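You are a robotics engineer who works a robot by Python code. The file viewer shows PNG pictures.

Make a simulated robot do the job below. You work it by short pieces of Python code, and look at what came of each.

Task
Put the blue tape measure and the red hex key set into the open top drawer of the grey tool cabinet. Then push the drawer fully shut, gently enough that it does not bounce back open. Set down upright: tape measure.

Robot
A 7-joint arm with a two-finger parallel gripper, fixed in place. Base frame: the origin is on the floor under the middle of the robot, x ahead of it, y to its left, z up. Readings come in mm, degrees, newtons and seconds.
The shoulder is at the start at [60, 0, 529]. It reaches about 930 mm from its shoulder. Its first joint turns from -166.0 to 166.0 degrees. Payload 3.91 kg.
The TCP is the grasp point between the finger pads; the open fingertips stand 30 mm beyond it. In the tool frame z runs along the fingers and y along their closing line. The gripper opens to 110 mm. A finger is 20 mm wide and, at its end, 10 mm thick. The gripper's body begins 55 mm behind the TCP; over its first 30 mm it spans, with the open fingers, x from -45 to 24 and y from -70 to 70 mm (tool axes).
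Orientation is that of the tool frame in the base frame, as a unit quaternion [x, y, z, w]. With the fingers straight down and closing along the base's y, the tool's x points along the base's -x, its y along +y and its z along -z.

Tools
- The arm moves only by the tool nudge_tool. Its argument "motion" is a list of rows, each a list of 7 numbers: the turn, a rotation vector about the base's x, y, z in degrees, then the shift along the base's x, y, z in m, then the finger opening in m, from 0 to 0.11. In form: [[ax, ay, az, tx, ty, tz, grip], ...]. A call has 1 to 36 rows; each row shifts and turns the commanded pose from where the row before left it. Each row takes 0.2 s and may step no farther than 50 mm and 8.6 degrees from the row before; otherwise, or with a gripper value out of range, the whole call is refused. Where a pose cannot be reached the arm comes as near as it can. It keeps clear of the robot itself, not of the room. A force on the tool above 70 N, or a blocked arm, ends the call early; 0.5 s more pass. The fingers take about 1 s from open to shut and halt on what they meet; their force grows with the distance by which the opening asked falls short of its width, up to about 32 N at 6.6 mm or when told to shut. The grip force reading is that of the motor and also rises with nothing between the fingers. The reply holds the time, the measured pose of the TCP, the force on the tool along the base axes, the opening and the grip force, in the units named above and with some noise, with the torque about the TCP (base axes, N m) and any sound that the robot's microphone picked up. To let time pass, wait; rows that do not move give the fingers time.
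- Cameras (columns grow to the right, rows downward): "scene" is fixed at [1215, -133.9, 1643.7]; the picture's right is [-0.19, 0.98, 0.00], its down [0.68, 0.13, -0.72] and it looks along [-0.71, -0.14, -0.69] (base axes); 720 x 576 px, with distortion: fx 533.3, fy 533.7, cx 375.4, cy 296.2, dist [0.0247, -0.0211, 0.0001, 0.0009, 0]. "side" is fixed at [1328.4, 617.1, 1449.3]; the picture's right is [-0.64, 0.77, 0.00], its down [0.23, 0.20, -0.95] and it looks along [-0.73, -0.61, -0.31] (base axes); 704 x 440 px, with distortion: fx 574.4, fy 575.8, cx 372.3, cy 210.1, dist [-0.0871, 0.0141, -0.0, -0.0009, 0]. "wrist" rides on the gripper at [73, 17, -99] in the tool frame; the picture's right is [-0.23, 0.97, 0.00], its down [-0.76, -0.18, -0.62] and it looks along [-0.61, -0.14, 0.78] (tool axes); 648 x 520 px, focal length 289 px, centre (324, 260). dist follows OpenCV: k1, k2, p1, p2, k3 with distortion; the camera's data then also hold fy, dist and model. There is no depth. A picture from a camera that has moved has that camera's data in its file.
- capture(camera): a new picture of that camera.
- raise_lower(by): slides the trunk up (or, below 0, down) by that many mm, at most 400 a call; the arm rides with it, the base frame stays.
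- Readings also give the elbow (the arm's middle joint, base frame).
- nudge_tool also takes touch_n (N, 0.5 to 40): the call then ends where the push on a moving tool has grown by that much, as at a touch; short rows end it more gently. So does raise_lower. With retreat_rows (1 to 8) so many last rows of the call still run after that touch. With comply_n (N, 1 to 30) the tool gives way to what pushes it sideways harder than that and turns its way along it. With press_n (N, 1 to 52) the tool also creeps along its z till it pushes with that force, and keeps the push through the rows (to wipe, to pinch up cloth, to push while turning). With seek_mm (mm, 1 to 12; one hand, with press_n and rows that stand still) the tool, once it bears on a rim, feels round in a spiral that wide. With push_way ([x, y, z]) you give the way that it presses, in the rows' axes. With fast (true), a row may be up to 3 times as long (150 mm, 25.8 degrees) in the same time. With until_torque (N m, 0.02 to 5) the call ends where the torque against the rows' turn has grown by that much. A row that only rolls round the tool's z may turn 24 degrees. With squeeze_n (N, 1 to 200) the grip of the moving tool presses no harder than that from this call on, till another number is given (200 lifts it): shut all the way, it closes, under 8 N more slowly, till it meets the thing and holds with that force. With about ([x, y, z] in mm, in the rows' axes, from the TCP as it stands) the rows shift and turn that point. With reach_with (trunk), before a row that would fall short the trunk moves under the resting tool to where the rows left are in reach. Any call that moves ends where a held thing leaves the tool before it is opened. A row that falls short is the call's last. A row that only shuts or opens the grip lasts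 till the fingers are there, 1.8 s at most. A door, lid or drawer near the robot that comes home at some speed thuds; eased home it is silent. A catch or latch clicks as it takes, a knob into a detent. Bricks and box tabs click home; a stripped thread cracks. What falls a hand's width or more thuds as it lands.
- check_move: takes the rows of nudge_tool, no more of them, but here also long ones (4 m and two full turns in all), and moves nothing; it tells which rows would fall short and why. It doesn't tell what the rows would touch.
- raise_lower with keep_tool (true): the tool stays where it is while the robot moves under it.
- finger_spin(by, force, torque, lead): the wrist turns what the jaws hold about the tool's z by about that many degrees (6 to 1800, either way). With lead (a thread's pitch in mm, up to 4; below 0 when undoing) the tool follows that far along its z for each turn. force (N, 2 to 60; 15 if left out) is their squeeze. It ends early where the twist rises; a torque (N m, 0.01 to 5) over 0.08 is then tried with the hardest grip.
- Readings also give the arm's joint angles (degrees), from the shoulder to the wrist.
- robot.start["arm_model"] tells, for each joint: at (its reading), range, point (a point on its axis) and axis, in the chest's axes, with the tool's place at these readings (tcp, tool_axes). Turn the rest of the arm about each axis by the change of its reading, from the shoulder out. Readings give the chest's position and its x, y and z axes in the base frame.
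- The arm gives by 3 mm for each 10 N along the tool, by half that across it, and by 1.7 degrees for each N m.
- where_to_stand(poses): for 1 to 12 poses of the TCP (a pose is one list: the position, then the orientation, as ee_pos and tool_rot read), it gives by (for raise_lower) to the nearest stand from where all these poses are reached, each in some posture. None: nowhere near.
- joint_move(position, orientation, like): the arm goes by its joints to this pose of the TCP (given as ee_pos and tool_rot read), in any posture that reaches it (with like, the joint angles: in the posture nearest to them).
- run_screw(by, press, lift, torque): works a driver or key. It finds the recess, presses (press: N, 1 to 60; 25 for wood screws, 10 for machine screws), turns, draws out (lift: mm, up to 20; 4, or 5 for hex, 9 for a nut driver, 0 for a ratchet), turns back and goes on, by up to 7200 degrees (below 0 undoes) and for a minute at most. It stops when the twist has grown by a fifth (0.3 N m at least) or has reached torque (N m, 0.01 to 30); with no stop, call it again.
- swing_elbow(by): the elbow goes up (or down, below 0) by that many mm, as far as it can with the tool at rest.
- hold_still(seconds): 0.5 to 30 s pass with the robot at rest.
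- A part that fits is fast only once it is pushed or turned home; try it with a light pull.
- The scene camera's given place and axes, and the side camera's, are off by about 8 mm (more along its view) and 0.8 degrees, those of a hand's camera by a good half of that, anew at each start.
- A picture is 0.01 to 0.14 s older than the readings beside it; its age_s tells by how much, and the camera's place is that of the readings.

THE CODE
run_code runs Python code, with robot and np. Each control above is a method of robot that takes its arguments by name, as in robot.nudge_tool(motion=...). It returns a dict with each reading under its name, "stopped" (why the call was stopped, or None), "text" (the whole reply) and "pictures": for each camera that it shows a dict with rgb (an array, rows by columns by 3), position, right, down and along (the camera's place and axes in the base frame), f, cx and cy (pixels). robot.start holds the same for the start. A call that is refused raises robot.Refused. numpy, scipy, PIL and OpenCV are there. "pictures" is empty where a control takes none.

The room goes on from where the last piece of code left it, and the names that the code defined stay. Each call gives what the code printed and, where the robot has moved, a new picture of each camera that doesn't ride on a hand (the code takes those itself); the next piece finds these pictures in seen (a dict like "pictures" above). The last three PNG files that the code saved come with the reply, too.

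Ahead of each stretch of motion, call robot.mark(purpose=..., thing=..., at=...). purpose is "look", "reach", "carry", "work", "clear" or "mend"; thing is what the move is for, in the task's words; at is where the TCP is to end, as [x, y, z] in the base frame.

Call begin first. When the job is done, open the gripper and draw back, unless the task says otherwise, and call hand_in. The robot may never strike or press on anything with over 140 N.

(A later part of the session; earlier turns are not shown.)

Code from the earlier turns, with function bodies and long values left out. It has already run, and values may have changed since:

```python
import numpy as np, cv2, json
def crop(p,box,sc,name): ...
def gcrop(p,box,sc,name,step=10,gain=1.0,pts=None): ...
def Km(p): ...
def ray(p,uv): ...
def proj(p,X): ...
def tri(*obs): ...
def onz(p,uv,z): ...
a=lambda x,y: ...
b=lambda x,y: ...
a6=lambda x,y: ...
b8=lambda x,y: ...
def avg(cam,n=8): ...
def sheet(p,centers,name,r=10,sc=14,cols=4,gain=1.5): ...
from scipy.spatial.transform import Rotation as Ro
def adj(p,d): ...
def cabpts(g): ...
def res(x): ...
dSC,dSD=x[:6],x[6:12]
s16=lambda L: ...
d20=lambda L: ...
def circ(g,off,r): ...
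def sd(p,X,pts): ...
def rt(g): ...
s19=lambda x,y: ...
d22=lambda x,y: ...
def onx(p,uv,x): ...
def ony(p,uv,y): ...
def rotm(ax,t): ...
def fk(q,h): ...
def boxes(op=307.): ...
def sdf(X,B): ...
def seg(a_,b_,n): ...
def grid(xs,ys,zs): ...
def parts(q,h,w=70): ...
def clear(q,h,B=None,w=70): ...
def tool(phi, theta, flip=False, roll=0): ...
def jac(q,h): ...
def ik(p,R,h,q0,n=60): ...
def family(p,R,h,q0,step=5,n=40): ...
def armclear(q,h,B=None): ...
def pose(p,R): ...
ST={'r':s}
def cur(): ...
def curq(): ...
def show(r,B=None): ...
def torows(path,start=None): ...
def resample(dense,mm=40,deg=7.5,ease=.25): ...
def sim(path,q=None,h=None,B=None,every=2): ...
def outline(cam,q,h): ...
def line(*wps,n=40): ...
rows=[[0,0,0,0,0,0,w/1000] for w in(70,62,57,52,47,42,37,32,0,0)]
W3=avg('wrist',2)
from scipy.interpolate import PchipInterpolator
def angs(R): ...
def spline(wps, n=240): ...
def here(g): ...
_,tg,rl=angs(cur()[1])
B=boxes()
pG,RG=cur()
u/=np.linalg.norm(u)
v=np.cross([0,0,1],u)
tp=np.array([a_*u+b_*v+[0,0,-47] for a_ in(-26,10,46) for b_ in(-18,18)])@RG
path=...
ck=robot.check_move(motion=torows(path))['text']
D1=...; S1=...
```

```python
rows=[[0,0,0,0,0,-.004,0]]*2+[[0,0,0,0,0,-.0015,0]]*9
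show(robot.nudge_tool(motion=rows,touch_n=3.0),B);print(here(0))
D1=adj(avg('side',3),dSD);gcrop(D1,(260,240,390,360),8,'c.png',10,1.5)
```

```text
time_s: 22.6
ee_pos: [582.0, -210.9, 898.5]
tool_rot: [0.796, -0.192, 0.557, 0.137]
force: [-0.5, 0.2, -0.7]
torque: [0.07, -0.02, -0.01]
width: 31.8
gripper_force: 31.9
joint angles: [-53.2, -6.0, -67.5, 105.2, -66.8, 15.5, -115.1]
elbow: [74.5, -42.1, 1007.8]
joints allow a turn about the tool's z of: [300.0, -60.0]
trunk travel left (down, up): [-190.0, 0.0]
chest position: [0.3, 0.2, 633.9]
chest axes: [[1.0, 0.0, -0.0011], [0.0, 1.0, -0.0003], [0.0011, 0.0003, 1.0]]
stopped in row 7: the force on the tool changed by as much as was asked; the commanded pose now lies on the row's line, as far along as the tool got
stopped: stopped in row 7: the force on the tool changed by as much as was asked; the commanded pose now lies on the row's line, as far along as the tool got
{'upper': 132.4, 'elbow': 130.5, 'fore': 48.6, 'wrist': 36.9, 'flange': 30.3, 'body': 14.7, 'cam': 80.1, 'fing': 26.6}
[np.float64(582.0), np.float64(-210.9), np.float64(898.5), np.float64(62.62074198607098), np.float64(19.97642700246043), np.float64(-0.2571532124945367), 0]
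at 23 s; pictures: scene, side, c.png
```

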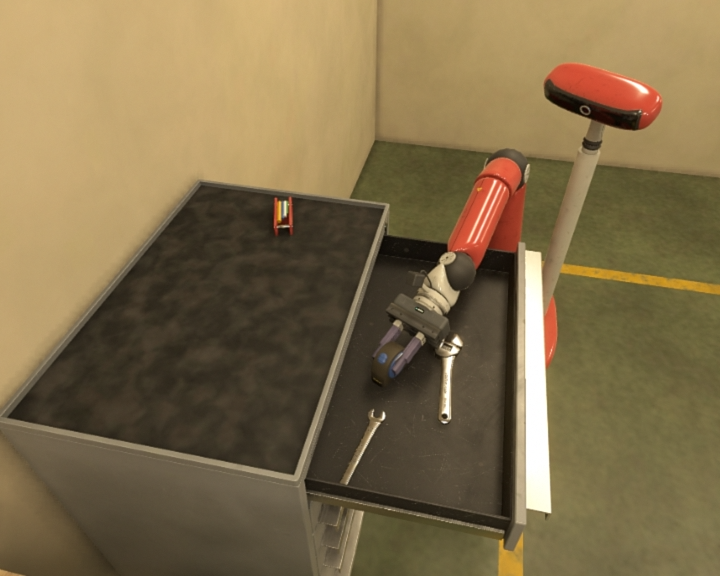

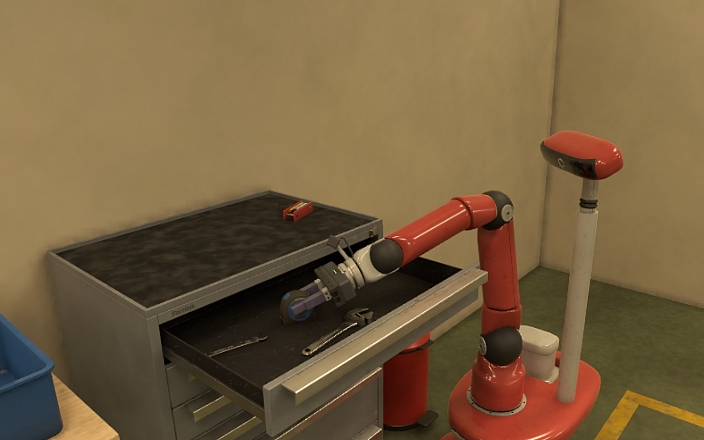

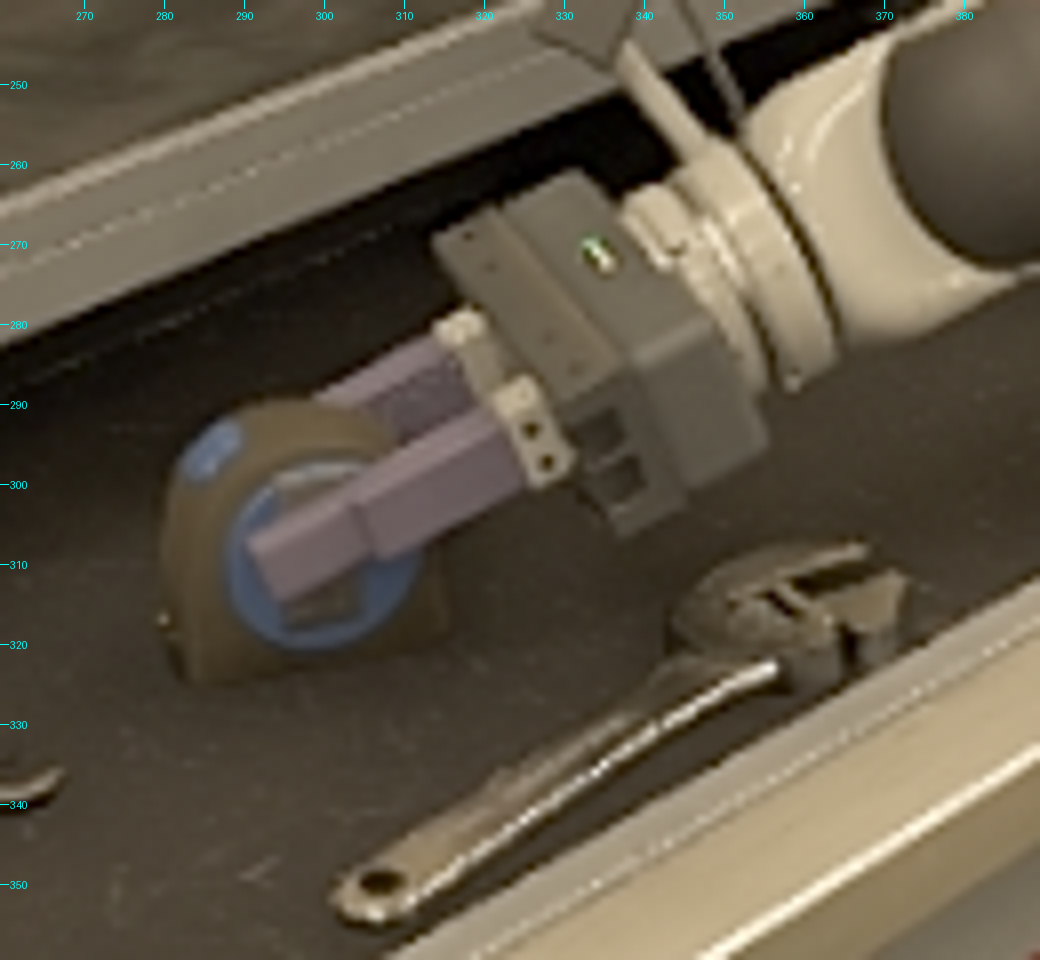

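```python
HEX=np.array([316,-503.5,975.]);B=boxes();B['bar']=([150,-710,860],[211,-330,925])
for phi in(90,96,102,108):
  for th_ in(26,30,34,38):
    R=tool(phi,th_);p=HEX+[0,0,4]-R[:,2]*20
    F=family(p,R,634.5,[-85,-35,-130,50,-110,-90,-40],step=6,n=10)
    if not F: print(phi,th_,'no');continue
    q=F[len(F)//2];print(phi,th_,p.round(0),q.round(0),fk(q,634)[2][3].round(0),clear(q,634.5,B))
```

```text
90 26 [ 298. -504.  988.] [ -65.  -30. -122.   56. -148.  -78.  -65.] [   6. -199.  950.] {'upper': 147.7, 'elbow': 143.7, 'fore': 100.0, 'wrist': 47.1, 'flange': 37.3, 'body': 10.0, 'cam': 106.5, 'fing': 4.6}
90 30 [ 299. -504.  989.] [ -69.  -30. -123.   51. -153.  -81.  -62.] [  16. -205.  947.] {'upper': 135.8, 'elbow': 131.8, 'fore': 99.5, 'wrist': 54.1, 'flange': 43.6, 'body': 12.2, 'cam': 113.1, 'fing': 4.3}
90 34 [ 299. -504.  990.] [ -74.  -30. -129.   46. -154.  -86.  -60.] [  31. -210.  946.] {'upper': 120.9, 'elbow': 116.9, 'fore': 94.2, 'wrist': 61.3, 'flange': 50.3, 'body': 16.7, 'cam': 119.5, 'fing': 4.1}
90 38 [ 300. -504.  991.] [ -79.  -31. -133.   41. -157.  -90.  -58.] [  47. -218.  941.] {'upper': 104.2, 'elbow': 100.2, 'fore': 86.7, 'wrist': 68.6, 'flange': 57.4, 'body': 22.2, 'cam': 125.9, 'fing': 4.0}
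96 26 [ 298. -505.  988.] [ -71.  -33. -125.   48. -148.  -85.  -67.] [  18. -222.  935.] {'upper': 121.8, 'elbow': 117.8, 'fore': 91.5, 'wrist': 46.8, 'flange': 36.8, 'body': 8.6, 'cam': 106.8, 'fing': 4.6}
96 30 [ 299. -505.  989.] [ -75.  -34. -127.   43. -152.  -89.  -64.] [  29. -229.  932.] {'upper': 108.4, 'elbow': 104.4, 'fore': 87.5, 'wrist': 53.9, 'flange': 43.2, 'body': 11.1, 'cam': 113.5, 'fing': 4.3}
96 34 [ 300. -505.  990.] [ -80.  -34. -133.   38. -153.  -93.  -62.] [  47. -235.  929.] {'upper': 91.2, 'elbow': 87.2, 'fore': 76.9, 'wrist': 61.1, 'flange': 50.0, 'body': 15.9, 'cam': 120.1, 'fing': 4.1}
96 38 [ 300. -505.  991.] [ -84.  -36. -133.   30. -159.  -98.  -59.] [  64. -246.  920.] {'upper': 71.3, 'elbow': 67.3, 'fore': 59.3, 'wrist': 68.4, 'flange': 57.1, 'body': 21.6, 'cam': 126.5, 'fing': 4.0}
102 26 [ 298. -507.  988.] [ -76.  -38. -125.   39. -150.  -93.  -66.] [  32. -251.  914.] {'upper': 93.0, 'elbow': 89.0, 'fore': 77.4, 'wrist': 45.8, 'flange': 35.4, 'body': 8.2, 'cam': 107.3, 'fing': 4.6}
102 30 [ 299. -507.  989.] [ -82.  -39. -131.   32. -151.  -98.  -64.] [  52. -256.  911.] {'upper': 73.9, 'elbow': 69.9, 'fore': 61.8, 'wrist': 53.1, 'flange': 42.1, 'body': 10.8, 'cam': 114.1, 'fing': 4.3}
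102 34 [ 300. -507.  990.] [ -87.  -41. -133.   23. -156. -104.  -61.] [  75. -268.  899.] {'upper': 48.4, 'elbow': 44.4, 'fore': 38.7, 'wrist': 60.5, 'flange': 49.2, 'body': 15.7, 'cam': 120.8, 'fing': 4.1}
102 38 no
108 26 [ 299. -509.  988.] [ -86.  -44. -130.   23. -150. -104.  -64.] [  69. -282.  884.] {'upper': 45.3, 'elbow': 41.3, 'fore': 40.6, 'wrist': 44.3, 'flange': 33.3, 'body': 8.7, 'cam': 108.0, 'fing': 4.6}
108 30 no
108 34 no
108 38 no
at 23 s; pictures: none, as the robot has not moved
```

```python
q0,H=curq();p0,R0m=cur();off=p0-fk(q0,H)[0]
B['hex']=([255,-542,960],[372,-468,990])
Rh=tool(96,30);ph=HEX+[0,0,4.5]-Rh[:,2]*18
Rpre=tool(88,28);ppre=ph+[-18,2,48]
qpre,e=ik(ppre,Rpre,H,[-78,-30,-128,45,-148,-80,-62]);print(qpre,e,ph)
qv1,e=ik(p0+[-8,5,48],tool(64,14),H,q0);print(qv1)
qv2=np.array([-56,-9,-74,94,-78,-6,-110.])
qv3=np.array([-68,-18,-104,62,-122,-48,-78.])
Q=PchipInterpolator([0,.1,.25,.65,1],[q0,qv1,qv2,qv3,qpre])
dense=[]
for t in np.linspace(0,1,300):
    p,R=fk(Q(t),H)[:2];dense.append((p+off*(1-t),R,66+min(1,t*2)*14))
path=resample(dense,mm=30,deg=6);sim(path,B=B,every=1)
print([tuple(int(v) for v in angs(R)) for p,R,g in path])
print([int(np.linalg.norm((b_[0]-b_[1][:,2]*205)-(a_[0]-a_[1][:,2]*205))) for a_,b_ in zip(path,path[1:])])
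print(robot.check_move(motion=torows(path))['text'])
```

```text
[ -74.61  -30.78 -130.44   38.74 -149.48  -87.75  -57.05] 0.002366222515207734 [ 300.5  -505.13  988.5 ]
[ -47.99  -10.32  -58.68  103.33  -77.14   17.74 -108.59]
0 [ 580. -208.  907.] [ -52.   -7.  -65.  105.  -70.   17. -113.] err 0.0 elb [  69.  -47. 1008.] fing 28.6 fore 50.8
1 [ 577. -205.  927.] [ -50.   -9.  -61.  104.  -74.   18. -110.] err 0.0 elb [  59.  -55. 1007.] fing 30.8 fore 55.2
2 [ 577. -207.  955.] [ -49.  -10.  -60.  102.  -77.   17. -109.] err 0.0 elb [  54.  -58. 1006.] fing 28.6 fore 63.6
3 [ 586. -208.  978.] [ -50.   -9.  -64.  100.  -77.    9. -110.] err 0.0 elb [  59.  -57. 1006.] fing 28.6 fore 69.7
4 [ 592. -210. 1002.] [ -53.   -9.  -68.   97.  -76.    3. -111.] err 0.0 elb [  62.  -58. 1006.] body 31.4 fore 74.9
5 [ 594. -212. 1028.] [ -57.   -9.  -73.   95.  -77.   -4. -111.] err 0.0 elb [  64.  -63. 1005.] body 39.4 fore 80.8
6 [ 591. -219. 1056.] [ -59.  -10.  -77.   92.  -78.   -8. -111.] err 0.0 elb [  63.  -69. 1004.] body 58.6 fore 87.8
7 [ 584. -226. 1082.] [ -61.  -12.  -80.   89.  -82.  -11. -110.] err 0.0 elb [  60.  -81. 1002.] body 77.4 fore 92.0
8 [ 574. -234. 1108.] [ -63.  -14.  -81.   86.  -88.  -14. -107.] err 0.0 elb [ 55. -95. 998.] wrist 86.8 fore 88.6
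9 [ 561. -245. 1132.] [ -64.  -15.  -83.   82.  -95.  -18. -102.] err 0.0 elb [  53. -102.  997.] fore 89.0 fore 89.0
10 [ 545. -258. 1152.] [ -64.  -15.  -86.   79. -100.  -24.  -97.] err 0.0 elb [  52. -104.  996.] fore 92.5 fore 92.5
11 [ 527. -275. 1166.] [ -64.  -15.  -90.   74. -106.  -30.  -92.] err 0.0 elb [  52. -106.  995.] fore 94.4 fore 94.4
12 [ 508. -295. 1174.] [ -65.  -16.  -95.   70. -111.  -36.  -87.] err 0.0 elb [  51. -112.  994.] fore 93.6 fore 93.6
13 [ 488. -316. 1176.] [ -67.  -17.  -99.   67. -116.  -41.  -83.] err 0.0 elb [  50. -119.  991.] fore 93.3 fore 93.3
14 [ 469. -337. 1174.] [ -68.  -18. -103.   63. -121.  -46.  -79.] err 0.0 elb [  49. -128.  988.] fore 94.6 fore 94.6
15 [ 450. -358. 1168.] [ -69.  -19. -106.   60. -125.  -51.  -76.] err 0.0 elb [  47. -137.  984.] fore 97.1 fore 97.1
16 [ 431. -377. 1158.] [ -70.  -20. -109.   57. -129.  -56.  -73.] err 0.0 elb [  45. -147.  981.] fore 100.5 fore 100.5
17 [ 413. -397. 1147.] [ -70.  -22. -112.   54. -133.  -60.  -70.] err 0.0 elb [  43. -156.  976.] fore 104.5 fore 104.5
18 [ 395. -415. 1134.] [ -71.  -23. -114.   51. -136.  -64.  -68.] err 0.0 elb [  40. -165.  972.] fore 108.8 fore 108.8
19 [ 377. -432. 1120.] [ -71.  -25. -117.   49. -139.  -68.  -66.] err 0.0 elb [  38. -174.  967.] body 99.4 fore 113.0
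20 [ 358. -449. 1105.] [ -72.  -26. -119.   47. -142.  -72.  -64.] err 0.0 elb [  37. -183.  963.] body 85.2 fore 115.4
21 [ 340. -464. 1089.] [ -72.  -27. -121.   45. -145.  -76.  -62.] err 0.0 elb [  35. -191.  958.] body 71.9 fore 113.0
22 [ 321. -478. 1072.] [ -73.  -29. -123.   43. -147.  -80.  -60.] err 0.0 elb [  33. -199.  953.] body 58.1 fore 110.9
23 [ 302. -491. 1055.] [ -73.  -30. -125.   41. -150.  -83.  -58.] err 0.0 elb [  31. -208.  947.] fing 44.3 fore 109.2
24 [ 289. -499. 1043.] [ -73.  -31. -126.   39. -151.  -86.  -57.] err 0.0 elb [  30. -213.  943.] fing 30.6 fore 108.3
25 [ 282. -503. 1036.] [ -74.  -31. -127.   39. -152.  -87.  -56.] err 0.0 elb [  29. -216.  941.] fing 23.7 fore 107.9
[(62, 18, 0), (63, 16, 0), (64, 12, 0), (68, 8, 0), (73, 4, 1), (77, 0, 0), (79, -3, 0), (82, -6, 0), (84, -9, -2), (86, -12, -4), (89, -13, -6), (90, -13, -9), (92, -11, -11), (92, -9, -12), (92, -6, -12), (92, -3, -13), (92, 0, -12), (91, 3, -12), (90, 6, -11), (90, 9, -10), (89, 13, -8), (88, 17, -6), (88, 20, -4), (88, 24, -2), (88, 26, 0), (87, 27, 0)]
[12, 16, 17, 17, 19, 21, 22, 24, 27, 30, 33, 33, 32, 30, 29, 26, 24, 23, 22, 21, 20, 19, 19, 12, 6]
every row is in reach
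at 23 s; pictures: scene, side
```

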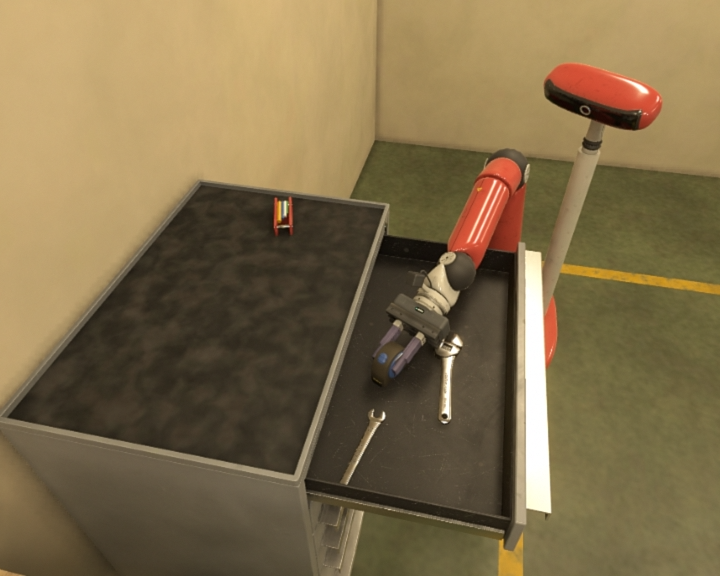

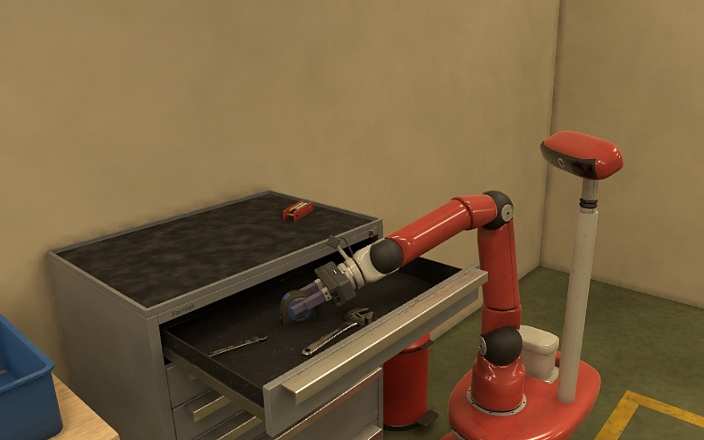

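```python
qv2=np.array([-54,-9,-72,93,-88,-2,-99.])
qv3,e=ik(np.array([545,-235,1070.]),tool(92,5),H,[-62,-14,-88,78,-135,-22,-60]);print(qv3,e)
qv4,e=ik(np.array([420,-385,1078.]),tool(90,16),H,[-68,-20,-108,58,-150,-55,-52]);print(qv4,e)
Q=PchipInterpolator([0,.09,.22,.42,.72,1],[q0,qv1,qv2,qv3,qv4,qpre])
dense=[]
for t in np.linspace(0,1,300):
    p,R=fk(Q(t),H)[:2];dense.append((p+off*(1-t),R,66+min(1,t*2)*14))
path=resample(dense,mm=30,deg=6);sim(path,B=B,every=1)
print([tuple(int(v) for v in angs(R)) for p,R,g in path])
print([int(np.linalg.norm((b_[0]-b_[1][:,2]*205)-(a_[0]-a_[1][:,2]*205))) for a_,b_ in zip(path,path[1:])])
print(robot.check_move(motion=torows(path))['text'])
```

```text
[ -54.29  -14.94  -76.84   84.25 -131.61  -29.82  -62.27] 0.0017220174100487282
[ -62.    -20.24 -102.74   63.88 -144.3   -60.29  -54.86] 0.00010504161638853346
0 [ 580. -207.  907.] [ -52.   -7.  -65.  105.  -69.   17. -114.] err 0.0 elb [  68.  -48. 1008.] fing 29.2 fore 50.8
1 [ 576. -204.  927.] [ -50.   -9.  -61.  104.  -74.   18. -111.] err 0.0 elb [  59.  -56. 1006.] fing 31.8 fore 55.4
2 [ 576. -208.  955.] [ -48.  -10.  -59.  102.  -78.   17. -108.] err 0.0 elb [  54.  -57. 1006.] fing 27.4 fore 63.5
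3 [ 582. -217.  982.] [ -48.   -9.  -62.   99.  -80.   11. -106.] err 0.0 elb [  59.  -53. 1007.] fing 20.1 fore 71.4
4 [ 587. -224. 1010.] [ -48.   -8.  -65.   96.  -79.    4. -106.] err 0.0 elb [  63.  -50. 1007.] body 27.3 fore 79.3
5 [ 588. -227. 1039.] [ -56.  -10.  -73.   93.  -80.   -0. -108.] err 0.0 elb [  62.  -64. 1005.] body 44.4 fore 86.3
6 [ 585. -224. 1062.] [ -69.  -23.  -73.   91.  -85.    8. -117.] err 0.0 elb [  46. -143.  982.] body 64.8 fore 82.7
7 [ 576. -220. 1072.] [ -77.  -36.  -66.   89.  -76.   17. -139.] err 0.0 elb [  47. -213.  945.] fore 43.8 fore 43.8
8 [ 563. -223. 1071.] [ -81.  -45.  -59.   87.  -70.   28. -155.] err 0.0 elb [  54. -256.  911.] fore 8.4 fore 8.4
9 [ 542. -238. 1071.] [ -83.  -51.  -54.   84.  -64.   38. -166.] err 0.0 elb [  58. -279.  887.] fore -7.5 fore -7.5
10 [ 523. -259. 1075.] [ -84.  -54.  -50.   80.  -62.   46. -172.] err 0.0 elb [  59. -292.  873.] fore -7.3 fore -7.3
11 [ 506. -282. 1077.] [ -89.  -60.  -43.   77.  -71.   57. -172.] err 1.1 elb [  81. -313.  844.] fore -33.6 fore -33.6
12 [ 489. -306. 1078.] [ -94.  -65.  -34.   75.  -80.   68. -172.] err 5.0 elb [ 106. -325.  820.] fore -50.0 fore -50.0
13 [ 471. -329. 1079.] [ -98.  -68.  -27.   72.  -86.   77. -172.] err 12.4 elb [ 124. -329.  807.] fore -59.9 fore -59.9
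14 [ 452. -352. 1079.] [ -99.  -68.  -23.   69.  -89.   82. -172.] err 21.7 elb [ 127. -330.  804.] fore -61.2 fore -61.2
15 [ 433. -373. 1079.] [ -98.  -68.  -21.   66.  -90.   86. -172.] err 31.7 elb [ 122. -330.  806.] fore -51.9 fore -51.9
16 [ 411. -393. 1077.] [ -97.  -68.  -19.   62.  -90.   89. -172.] err 42.5 elb [ 114. -329.  810.] fore -41.9 fore -41.9
17 [ 390. -413. 1075.] [ -96.  -67.  -17.   59.  -90.   93. -172.] err 53.4 elb [ 105. -329.  813.] fore -29.9 fore -29.9
18 [ 368. -432. 1071.] [ -94.  -66.  -16.   56.  -90.   96. -172.] err 64.3 elb [  96. -327.  818.] fore -16.1 fore -16.1
19 [ 346. -450. 1065.] [ -93.  -66.  -15.   52.  -90.   98. -172.] err 75.6 elb [  86. -326.  822.] fore -2.1 fore -2.1
20 [ 325. -468. 1058.] [ -91.  -65.  -14.   48.  -90.  101. -172.] err 87.8 elb [  77. -324.  827.] fore 11.7 fore 11.7
21 [ 304. -486. 1048.] [ -90.  -64.  -14.   44.  -90.  103. -172.] err 101.4 elb [  68. -321.  832.] fing 14.8 fore 25.0
22 [ 289. -498. 1041.] [ -88.  -63.  -15.   40.  -90.  105. -172.] err 111.8 elb [  62. -318.  836.] fing 4.9 fore 33.6
23 [ 282. -503. 1036.] [ -88.  -63.  -15.   39.  -90.  106. -172.] err 117.5 elb [  59. -317.  838.] fing -0.4 fore 37.7
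[(63, 19, 0), (63, 16, 0), (64, 12, 0), (66, 8, 0), (69, 4, 1), (73, 0, 1), (78, -2, 0), (84, -1, 0), (89, 1, 0), (92, 5, 0), (93, 7, 0), (93, 9, 0), (92, 10, 0), (92, 12, 0), (91, 13, 0), (90, 15, 0), (89, 16, 0), (89, 18, 0), (88, 19, 0), (88, 21, 0), (88, 23, 0), (88, 25, 0), (87, 27, 0), (87, 27, 0)]
[13, 15, 19, 21, 22, 20, 23, 26, 36, 33, 29, 27, 26, 26, 26, 27, 26, 26, 26, 25, 25, 16, 8]
would fall short: row 14, 15, 16, 17, 18, 19, 20, 21, 22, 23, 24 (row 14: joint 7 at its end (1 is at the shoulder); short by 27.0 mm and 1.0 degrees; another posture of the arm reaches the last pose; with reach_with the robot looks for a place from which the rows are in reach)
at 23 s; pictures: scene, side
```

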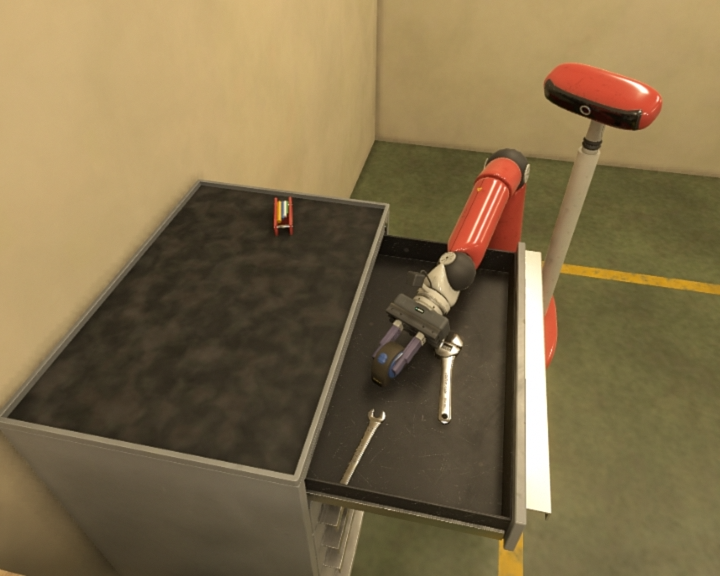

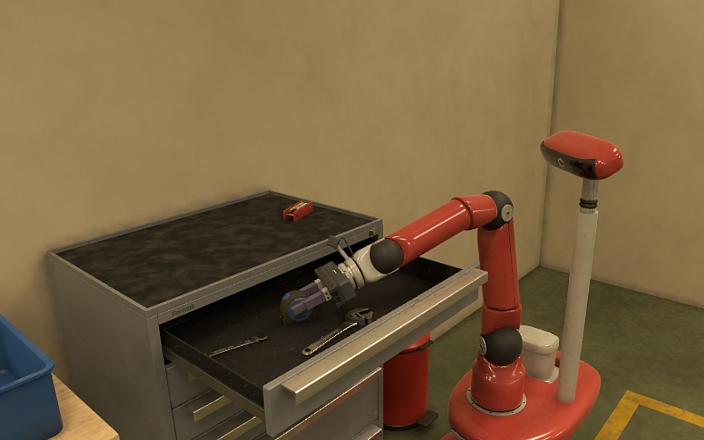

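```python
for dz,ph_,th_ in((100,64,12),(120,66,6)):
    pl=p0+[-14,8,dz];Rl=tool(ph_,th_)
    lift=resample(spline([here(66),[*(p0+[-8,4,45]),62.8,17,0,66],[*pl,ph_,th_,0,76]]),mm=30)
    ql=sim(lift,B=B,every=3)
    for t in np.linspace(0,1,13):
        q=ql+(qpre-ql)*t;p,R=fk(q,H)[:2];print(round(t,2),p.round(0),np.round(angs(R)),clear(q,H,B,76))
```

```text
0 [ 580. -210.  907.] [ -53.   -7.  -67.  104.  -67.   17. -116.] err 0.0 elb [  71.  -46. 1008.] fing 26.4 fore 52.0
3 [ 570. -205.  973.] [ -53.  -13.  -60.   99.  -70.   24. -118.] err 0.0 elb [  49.  -72. 1004.] fing 30.9 fore 76.3
5 [ 568. -203.  998.] [ -53.  -14.  -59.   97.  -70.   24. -119.] err 0.0 elb [  44.  -77. 1002.] fing 33.6 fore 85.6
0.0 [ 568. -203.  998.] [64. 12. -0.] {'upper': 150.0, 'elbow': 162.9, 'fore': 85.6, 'wrist': 117.9, 'flange': 108.1, 'body': 51.8, 'cam': 140.9, 'fing': 33.6}
0.08 [ 564. -239. 1054.] [67.  2.  3.] {'upper': 151.7, 'elbow': 164.8, 'fore': 96.8, 'wrist': 99.0, 'flange': 91.9, 'body': 59.5, 'cam': 152.4, 'fing': 70.4}
0.17 [ 551. -273. 1102.] [69. -6.  4.] {'upper': 153.0, 'elbow': 166.1, 'fore': 101.8, 'wrist': 94.5, 'flange': 93.3, 'body': 83.4, 'cam': 172.0, 'fing': 113.0}
0.25 [ 532. -304. 1140.] [ 72. -12.   3.] {'upper': 154.1, 'elbow': 167.1, 'fore': 89.4, 'wrist': 93.8, 'flange': 106.6, 'body': 104.8, 'cam': 193.7, 'fing': 148.5}
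0.33 [ 509. -331. 1167.] [ 76. -17.   1.] {'upper': 154.9, 'elbow': 167.5, 'fore': 80.0, 'wrist': 97.0, 'flange': 122.7, 'body': 126.7, 'cam': 213.1, 'fing': 172.4}
0.42 [ 485. -355. 1182.] [ 80. -19.  -2.] {'upper': 155.5, 'elbow': 167.6, 'fore': 73.4, 'wrist': 107.7, 'flange': 139.7, 'body': 141.1, 'cam': 229.2, 'fing': 183.2}
0.5 [ 461. -378. 1185.] [ 84. -18.  -5.] {'upper': 155.9, 'elbow': 167.2, 'fore': 74.9, 'wrist': 119.2, 'flange': 148.0, 'body': 146.5, 'cam': 227.3, 'fing': 181.9}
0.58 [ 437. -400. 1178.] [ 88. -14.  -8.] {'upper': 156.0, 'elbow': 161.4, 'fore': 82.2, 'wrist': 116.8, 'flange': 135.1, 'body': 132.0, 'cam': 219.1, 'fing': 172.3}
0.67 [ 412. -423. 1160.] [90. -9. -9.] {'upper': 155.4, 'elbow': 151.4, 'fore': 91.0, 'wrist': 111.2, 'flange': 119.2, 'body': 116.9, 'cam': 208.1, 'fing': 158.4}
0.75 [ 385. -445. 1135.] [90. -1. -9.] {'upper': 145.5, 'elbow': 141.5, 'fore': 100.9, 'wrist': 103.2, 'flange': 104.3, 'body': 99.9, 'cam': 194.4, 'fing': 140.1}
0.83 [ 356. -466. 1104.] [90.  8. -8.] {'upper': 135.9, 'elbow': 131.9, 'fore': 105.1, 'wrist': 97.2, 'flange': 89.5, 'body': 76.3, 'cam': 178.2, 'fing': 103.7}
0.92 [ 322. -486. 1071.] [89. 17. -4.] {'upper': 126.5, 'elbow': 122.5, 'fore': 106.3, 'wrist': 98.6, 'flange': 86.9, 'body': 52.9, 'cam': 159.1, 'fing': 62.0}
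1.0 [ 282. -503. 1036.] [88. 28. -0.] {'upper': 117.5, 'elbow': 113.5, 'fore': 107.1, 'wrist': 101.1, 'flange': 89.9, 'body': 52.6, 'cam': 139.3, 'fing': 23.6}
0 [ 580. -210.  906.] [ -54.   -7.  -67.  104.  -66.   17. -116.] err 0.0 elb [  71.  -46. 1008.] fing 26.4 fore 52.1
3 [ 571. -205.  970.] [ -52.  -12.  -60.  100.  -71.   22. -116.] err 0.0 elb [  49.  -69. 1004.] fing 30.9 fore 73.9
6 [ 568. -203. 1018.] [ -47.  -13.  -55.   98.  -81.   18. -109.] err 0.0 elb [  40.  -70. 1004.] fing 46.9 fore 85.4
0.0 [ 568. -203. 1019.] [66.  6. -0.] {'upper': 152.2, 'elbow': 167.0, 'fore': 85.4, 'wrist': 116.9, 'flange': 107.3, 'body': 54.8, 'cam': 149.1, 'fing': 46.9}
0.08 [ 560. -234. 1069.] [69. -2.  2.] {'upper': 154.0, 'elbow': 170.2, 'fore': 98.0, 'wrist': 101.6, 'flange': 97.1, 'body': 71.3, 'cam': 160.7, 'fing': 87.6}
0.17 [ 545. -264. 1111.] [73. -8.  2.] {'upper': 155.5, 'elbow': 172.1, 'fore': 102.0, 'wrist': 98.3, 'flange': 99.1, 'body': 90.6, 'cam': 178.1, 'fing': 121.2}
0.25 [ 525. -293. 1143.] [ 76. -13.   1.] {'upper': 156.7, 'elbow': 173.3, 'fore': 91.2, 'wrist': 95.5, 'flange': 109.7, 'body': 108.0, 'cam': 197.1, 'fing': 151.5}
0.33 [ 502. -320. 1165.] [ 80. -15.  -1.] {'upper': 157.6, 'elbow': 173.9, 'fore': 82.9, 'wrist': 99.9, 'flange': 123.3, 'body': 126.2, 'cam': 214.2, 'fing': 171.1}
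0.42 [ 479. -346. 1176.] [ 83. -16.  -3.] {'upper': 158.1, 'elbow': 173.9, 'fore': 77.8, 'wrist': 110.8, 'flange': 138.1, 'body': 137.7, 'cam': 228.4, 'fing': 178.7}
0.5 [ 454. -372. 1177.] [ 86. -14.  -6.] {'upper': 158.3, 'elbow': 173.2, 'fore': 80.3, 'wrist': 119.5, 'flange': 146.4, 'body': 145.3, 'cam': 227.3, 'fing': 177.4}
0.58 [ 430. -397. 1168.] [ 88. -11.  -7.] {'upper': 158.3, 'elbow': 167.4, 'fore': 87.9, 'wrist': 119.3, 'flange': 133.8, 'body': 129.1, 'cam': 217.5, 'fing': 166.1}
0.67 [ 405. -421. 1151.] [90. -5. -8.] {'upper': 157.9, 'elbow': 156.5, 'fore': 96.6, 'wrist': 113.1, 'flange': 117.6, 'body': 113.0, 'cam': 205.5, 'fing': 151.9}
0.75 [ 379. -445. 1128.] [90.  1. -8.] {'upper': 149.5, 'elbow': 145.5, 'fore': 105.7, 'wrist': 102.8, 'flange': 102.1, 'body': 96.0, 'cam': 191.5, 'fing': 133.2}
0.83 [ 350. -467. 1099.] [90.  9. -6.] {'upper': 138.7, 'elbow': 134.7, 'fore': 108.0, 'wrist': 97.9, 'flange': 88.5, 'body': 73.4, 'cam': 175.7, 'fing': 97.9}
0.92 [ 318. -487. 1068.] [89. 18. -4.] {'upper': 128.0, 'elbow': 124.0, 'fore': 107.9, 'wrist': 99.7, 'flange': 88.3, 'body': 51.7, 'cam': 157.8, 'fing': 59.5}
1.0 [ 282. -503. 1036.] [88. 28. -0.] {'upper': 117.5, 'elbow': 113.5, 'fore': 107.1, 'wrist': 101.1, 'flange': 89.9, 'body': 52.6, 'cam': 139.3, 'fing': 23.6}
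at 23 s; pictures: none, as the robot has not moved
```

```python
pl=p0+[-14,8,100]
lift=resample(spline([here(66),[*(p0+[-8,4,45]),62.8,17,0,66],[*pl,64,12,0,76]]),mm=30)
ppre=ph+[-8,4,48];Rpre=tool(89,28)
qpre,e=ik(ppre,Rpre,H,[-80,-30,-134,40,-144,-87,-58]);print(qpre,e,clear(qpre,H,B,76))
robot.mark(purpose='clear',thing='blue tape measure',at=[float(v) for v in pl])
show(robot.nudge_tool(motion=[[0,0,0,0,0,0,.04],[0,0,0,0,0,0,.066]]+torows(lift)),B)
ql,H=curq()
cm=min(min(clear(ql+(qpre-ql)*t,H,B,76).values()) for t in np.linspace(0,1,40));print(cm)
if cm>18 and not ST['r']['stopped']:
    robot.mark(purpose='reach',thing='red hex key set',at=[float(v) for v in ph])
    show(robot.joint_move(position=pose(ppre,Rpre)[:3],orientation=pose(ppre,Rpre)[3:],like=[float(v) for v in qpre]),B)
    print(here(0))
W5=avg('wrist',3)
def hexpts(c,yaw,L=102,Wd=37.5,Hh=29): return Ro.from_euler('z',yaw,degrees=True).apply(grid(np.linspace(-L/2,L/2,6),[-Wd/2,Wd/2],[Hh/2]))+c
gcrop(W5,(0,0,648,520),2,'a.png',40,1.3,pts=proj(W5,hexpts(HEX,18.1)))
```

```text
[ -78.05  -30.37 -135.95   37.73 -146.07  -88.71  -57.87] 0.019030711939084854 {'upper': 109.6, 'elbow': 105.6, 'fore': 99.5, 'wrist': 97.7, 'flange': 85.9, 'body': 45.6, 'cam': 137.6, 'fing': 23.6}
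time_s: 25.4
ee_pos: [567.6, -203.2, 999.7]
tool_rot: [0.759, -0.173, 0.611, 0.14]
force: [-0.1, -0.2, -0.3]
torque: [0.03, 0.0, -0.01]
width: 76.7
gripper_force: 0.0
joint angles: [-51.8, -13.5, -58.2, 96.7, -68.1, 23.6, -121.2]
elbow: [44.1, -73.6, 1003.9]
joints allow a turn about the tool's z of: [360.0, -50.0]
trunk travel left (down, up): [-190.0, 0.0]
chest position: [0.2, 0.1, 633.9]
chest axes: [[1.0, 0.0, -0.0009], [0.0, 1.0, -0.0002], [0.0009, 0.0002, 1.0]]
stopped: None
{'upper': 150.1, 'elbow': 163.4, 'fore': 86.9, 'wrist': 117.1, 'flange': 107.2, 'body': 51.1, 'cam': 140.8, 'fing': 32.8}
23.6
time_s: 30.9
ee_pos: [292.8, -500.8, 1037.0]
tool_rot: [0.856, -0.008, 0.517, 0.005]
force: [0.0, -0.2, 0.3]
torque: [-0.01, 0.0, -0.04]
width: 76.7
gripper_force: 0.0
joint angles: [70.4, 28.4, -32.2, 38.3, -98.7, -102.5, -66.9]
elbow: [110.0, -202.2, 949.1]
trunk travel left (down, up): [-190.0, 0.0]
chest position: [0.6, -2.0, 633.8]
chest axes: [[1.0, 0.0, -0.0002], [0.0, 1.0, 0.0016], [0.0002, -0.0016, 1.0]]
stopped: None
{'upper': 74.7, 'elbow': 80.8, 'fore': 62.4, 'wrist': 97.8, 'flange': 85.9, 'body': 45.6, 'cam': 137.9, 'fing': 24.0}
[np.float64(292.8), np.float64(-500.8), np.float64(1037.0), np.float64(88.91044049906752), np.float64(27.73824482118823), np.float64(-0.018641529803423054), 0]
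at 31 s; pictures: scene, side, a.png
```

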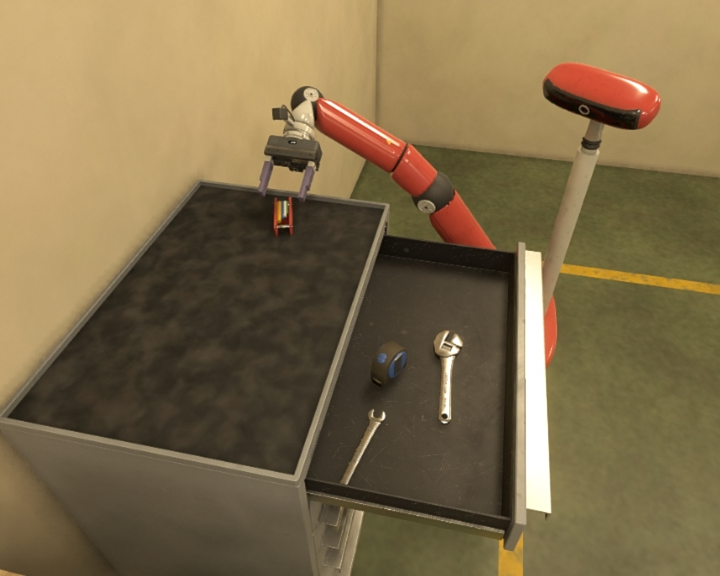

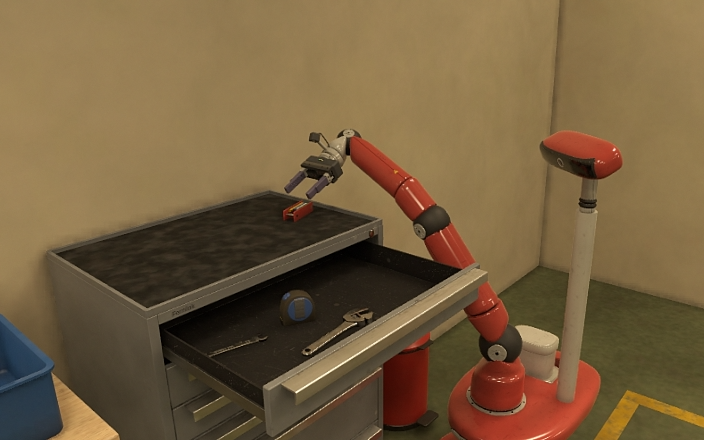

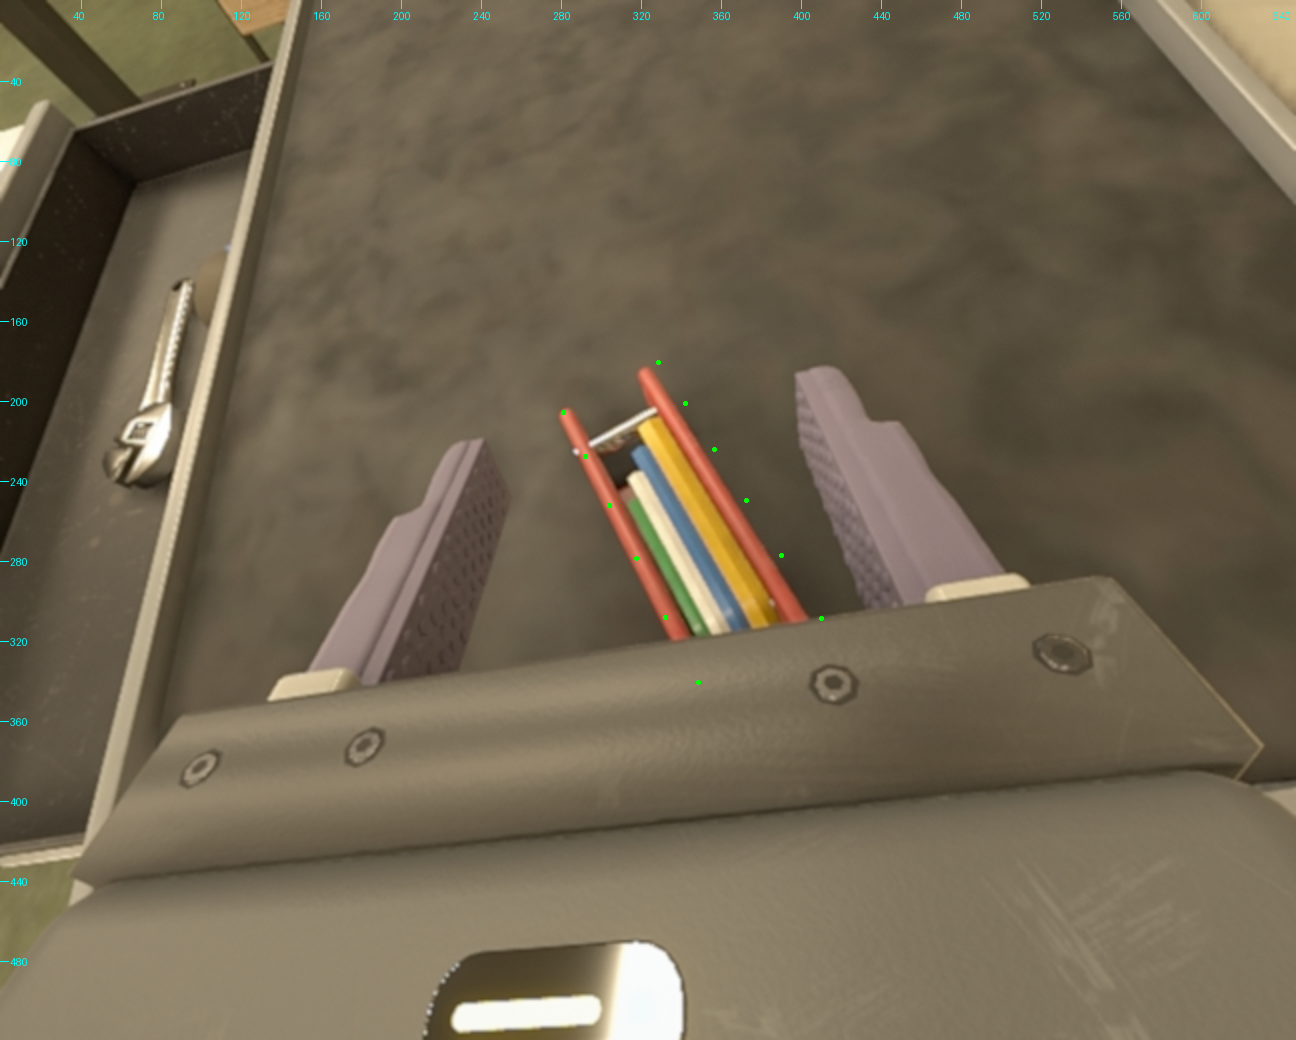

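```python
qn,H=curq()
print('past path',[min(clear(ql+(qn-ql)*t,H,B,76).values()) for t in np.linspace(0,1,12)])
print([onz(W5,(x_/2-.5,y_/2-.5),989) for x_,y_ in[(565,410),(680,638),(645,369),(797,620)]])
B.pop('hex',None);B['tape']=([550,-250,850],[635,-180,925]);B['wrench']=([465,-150,850],[690,-86,868])
for phi in(92,96,100):
    Rh=tool(phi,30);ph=HEX+[0,0,4.5]-Rh[:,2]*18
    path=resample(line((*cur(),76),(ph,Rh,76)),mm=12,deg=4);qh=sim(path,B=B,every=9);print(clear(qh,H,B,76))
Rh=tool(96,30);ph=HEX+[0,0,4.5]-Rh[:,2]*18
path=resample(line((*cur(),76),(ph,Rh,76)),mm=12,deg=4);qh=sim(path,B=B,every=9)
carry=resample(spline([[*ph,96,30,0,0],[*(ph+[2,8,35]),94,30,0,0],[335,-400,1040,92,30,0,0],[400,-225,1030,90,30,0,0],[425,-175,975,90,30,0,0],[430,-190,892,90,30,0,0]]),mm=34)
sim(carry,q=qh,h=H,B=B,every=1)
print(robot.check_move(motion=torows(path+carry))['text'])
```

```text
past path [33.0, 70.2, 99.8, 121.4, 104.0, 86.0, 71.2, 63.5, 55.0, 52.8, 54.2, 24.0]
[array([ 360. , -470.4,  989. ]), array([ 274.7, -498.3,  989. ]), array([ 369.2, -500.2,  989. ]), array([ 274. , -530.8,  989. ])]
0 [ 293. -501. 1034.] [  70.   28.  -32.   39.  -99. -102.  -68.] err 0.0 elb [ 112. -202.  948.] fing 49.8 fore 61.7
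6 [ 300. -504.  988.] [  66.   27.  -33.   49. -103. -102.  -77.] err 0.0 elb [ 122. -191.  953.] fing 3.8 fore 51.6
{'upper': 67.3, 'elbow': 72.2, 'fore': 51.6, 'wrist': 53.0, 'flange': 42.2, 'body': 12.8, 'cam': 113.0, 'fing': 3.8}
0 [ 293. -501. 1034.] [  70.   29.  -32.   39.  -99. -103.  -68.] err 0.0 elb [ 111. -203.  947.] fing 49.8 fore 61.2
6 [ 300. -505.  988.] [  69.   30.  -31.   43. -101. -106.  -76.] err 0.0 elb [ 120. -210.  941.] fing 3.8 fore 45.7
{'upper': 67.3, 'elbow': 68.9, 'fore': 45.7, 'wrist': 52.8, 'flange': 41.9, 'body': 12.1, 'cam': 113.3, 'fing': 3.8}
0 [ 293. -501. 1034.] [  71.   29.  -32.   38.  -99. -103.  -68.] err 0.0 elb [ 111. -204.  946.] fing 49.8 fore 60.7
6 [ 301. -506.  988.] [  72.   34.  -30.   37.  -98. -109.  -75.] err 0.0 elb [ 117. -231.  927.] fing 3.8 fore 31.0
{'upper': 55.8, 'elbow': 51.8, 'fore': 31.0, 'wrist': 52.4, 'flange': 41.2, 'body': 11.8, 'cam': 113.7, 'fing': 3.8}
0 [ 293. -501. 1034.] [  70.   29.  -32.   39.  -99. -103.  -68.] err 0.0 elb [ 111. -203.  947.] fing 49.8 fore 61.2
6 [ 300. -505.  988.] [  69.   30.  -31.   43. -101. -106.  -76.] err 0.0 elb [ 120. -210.  941.] fing 3.8 fore 45.7
0 [ 301. -504. 1000.] [  70.   31.  -31.   40. -100. -106.  -73.] err 0.0 elb [ 118. -214.  939.] fing 15.0 fore 46.7
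1 [ 302. -499. 1021.] [  71.   32.  -31.   34.  -98. -106.  -68.] err 0.0 elb [ 114. -219.  936.] fing 36.6 fore 49.2
2 [ 311. -470. 1033.] [  65.   25.  -33.   43. -102. -104.  -70.] err 0.0 elb [ 121. -180.  959.] fing 48.7 fore 64.1
3 [ 321. -439. 1038.] [  58.   19.  -34.   52. -107. -100.  -71.] err 0.0 elb [ 121. -140.  978.] fing 53.2 fore 82.7
4 [ 332. -408. 1040.] [  52.   13.  -35.   60. -112.  -96.  -71.] err 0.0 elb [ 114. -104.  992.] fing 55.2 fore 98.6
5 [ 343. -377. 1040.] [  46.    7.  -34.   66. -117.  -90.  -70.] err 0.0 elb [  99.  -71. 1002.] fing 55.2 fore 109.6
6 [ 354. -346. 1039.] [  41.    1.  -32.   72. -123.  -85.  -68.] err 0.0 elb [  79.  -44. 1007.] fing 54.5 fore 116.1
7 [ 365. -315. 1038.] [  37.   -3.  -29.   77. -128.  -79.  -64.] err 0.0 elb [  58.  -22. 1010.] fing 44.4 fore 119.4
8 [ 376. -284. 1036.] [  34.   -8.  -25.   81. -132.  -74.  -61.] err 0.0 elb [  38.   -5. 1010.] fing 42.5 fore 121.9
9 [ 388. -253. 1034.] [  33.  -11.  -20.   85. -136.  -69.  -57.] err 0.0 elb [  21.    9. 1008.] fing 47.5 fore 127.6
10 [ 401. -223. 1030.] [  32.  -14.  -16.   89. -139.  -64.  -53.] err 0.0 elb [   8.   19. 1006.] body 66.3 fore 136.5
11 [ 413. -197. 1014.] [  31.  -17.  -12.   94. -140.  -59.  -51.] err 0.0 elb [  -4.   29. 1004.] body 55.0 fore 138.9
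12 [ 422. -178.  989.] [  30.  -18.   -9.  100. -140.  -54.  -51.] err 0.0 elb [ -14.   36. 1001.] body 47.9 fore 131.7
13 [ 427. -175.  956.] [  29.  -19.   -9.  106. -138.  -49.  -54.] err 0.0 elb [ -19.   37. 1000.] body 43.8 fore 103.1
14 [ 429. -179.  924.] [  28.  -19.  -10.  111. -135.  -46.  -59.] err 0.0 elb [ -21.   35. 1000.] fing 39.3 fore 74.3
15 [ 430. -186.  902.] [  27.  -19.  -12.  114. -133.  -43.  -63.] err 0.0 elb [ -20.   31. 1000.] fing 26.7 fore 55.5
16 [ 430. -190.  892.] [  27.  -18.  -13.  115. -131.  -43.  -66.] err 0.0 elb [ -18.   28. 1001.] fing 16.3 fore 46.6
every row is in reach
at 31 s; pictures: scene, side
```

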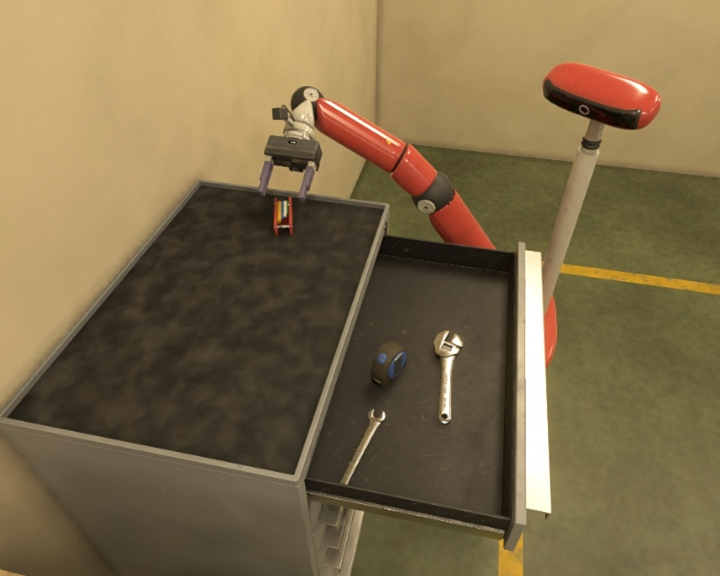

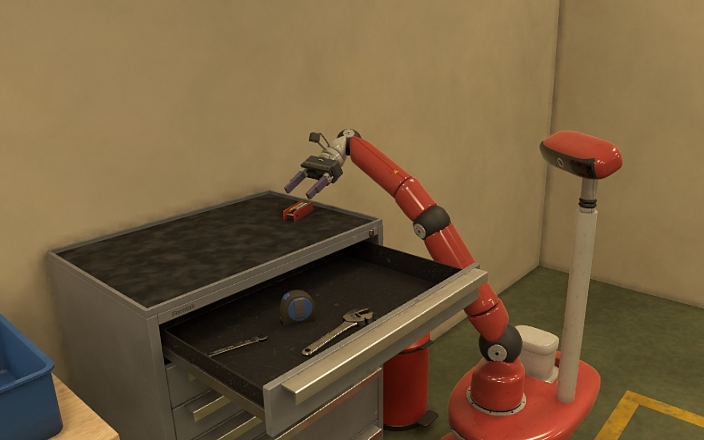

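```python
HEX=np.array([316,-502,975.]);Rh=tool(98,30);ph=HEX+[0,0,5]-Rh[:,2]*18
path=resample(line((*cur(),76.7),(ph,Rh,76.7)),mm=12,deg=4)
robot.mark(purpose='reach',thing='red hex key set',at=[float(v) for v in ph])
show(robot.nudge_tool(motion=torows(path)),B);print(here(0))
W6=avg('wrist',1);gcrop(W6,(100,80,548,380),2,'a.png',40,1.3)
if np.linalg.norm(ST['r']['force'])<3 and not ST['r']['stopped'] and np.linalg.norm(cur()[0]-ph)<3:
    show(robot.nudge_tool(motion=[[0,0,0,0,0,0,w/1000] for w in(54,47,41,35,0,0)]),B)
W7=avg('wrist',2);gcrop(W7,(100,80,548,380),2,'b.png',40,1.3)
D1=adj(avg('side',3),dSD);gcrop(D1,(260,140,380,240),9,'c.png',10,1.5)
```

```text
time_s: 32.6
ee_pos: [300.3, -505.9, 988.3]
tool_rot: [0.864, 0.062, 0.498, -0.035]
force: [-0.1, -0.7, 0.4]
torque: [0.03, 0.01, 0.0]
width: 76.7
gripper_force: 0.1
joint angles: [69.9, 31.6, -30.9, 40.7, -99.5, -107.6, -76.2]
elbow: [115.9, -215.5, 935.1]
joints allow a turn about the tool's z of: [240.0, -90.0]
trunk travel left (down, up): [-190.0, 0.0]
chest position: [0.7, -2.3, 633.8]
chest axes: [[1.0, 0.0, -0.0003], [0.0, 1.0, 0.0021], [0.0003, -0.0021, 1.0]]
stopped: None
{'upper': 67.3, 'elbow': 63.5, 'fore': 42.5, 'wrist': 52.4, 'flange': 41.3, 'body': 12.4, 'cam': 113.8, 'fing': 3.7}
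[np.float64(300.3), np.float64(-505.9), np.float64(988.3), np.float64(98.12466850858281), np.float64(30.087837281754826), np.float64(-0.0842658425798421), 0]
time_s: 35.2
ee_pos: [300.3, -505.7, 988.6]
tool_rot: [0.865, 0.062, 0.497, -0.037]
force: [0.0, 0.7, -0.2]
mean force: [0.02, 0.17, 0.12]
torque: [0.01, 0.01, 0.02]
width: 35.7
gripper_force: 31.7
joint angles: [70.1, 31.8, -30.9, 40.2, -99.4, -107.9, -75.7]
elbow: [118.0, -220.2, 935.8]
joints allow a turn about the tool's z of: [240.0, -90.0]
trunk travel left (down, up): [-190.0, 0.0]
chest position: [0.7, -2.3, 633.8]
chest axes: [[1.0, 0.0, -0.0004], [0.0, 1.0, 0.0021], [0.0004, -0.0021, 1.0]]
stopped: None
{'upper': 66.4, 'elbow': 62.4, 'fore': 41.7, 'wrist': 53.2, 'flange': 42.1, 'body': 12.2, 'cam': 114.1, 'fing': 4.1}
at 35 s; pictures: scene, side, a.png, b.png, c.png
```

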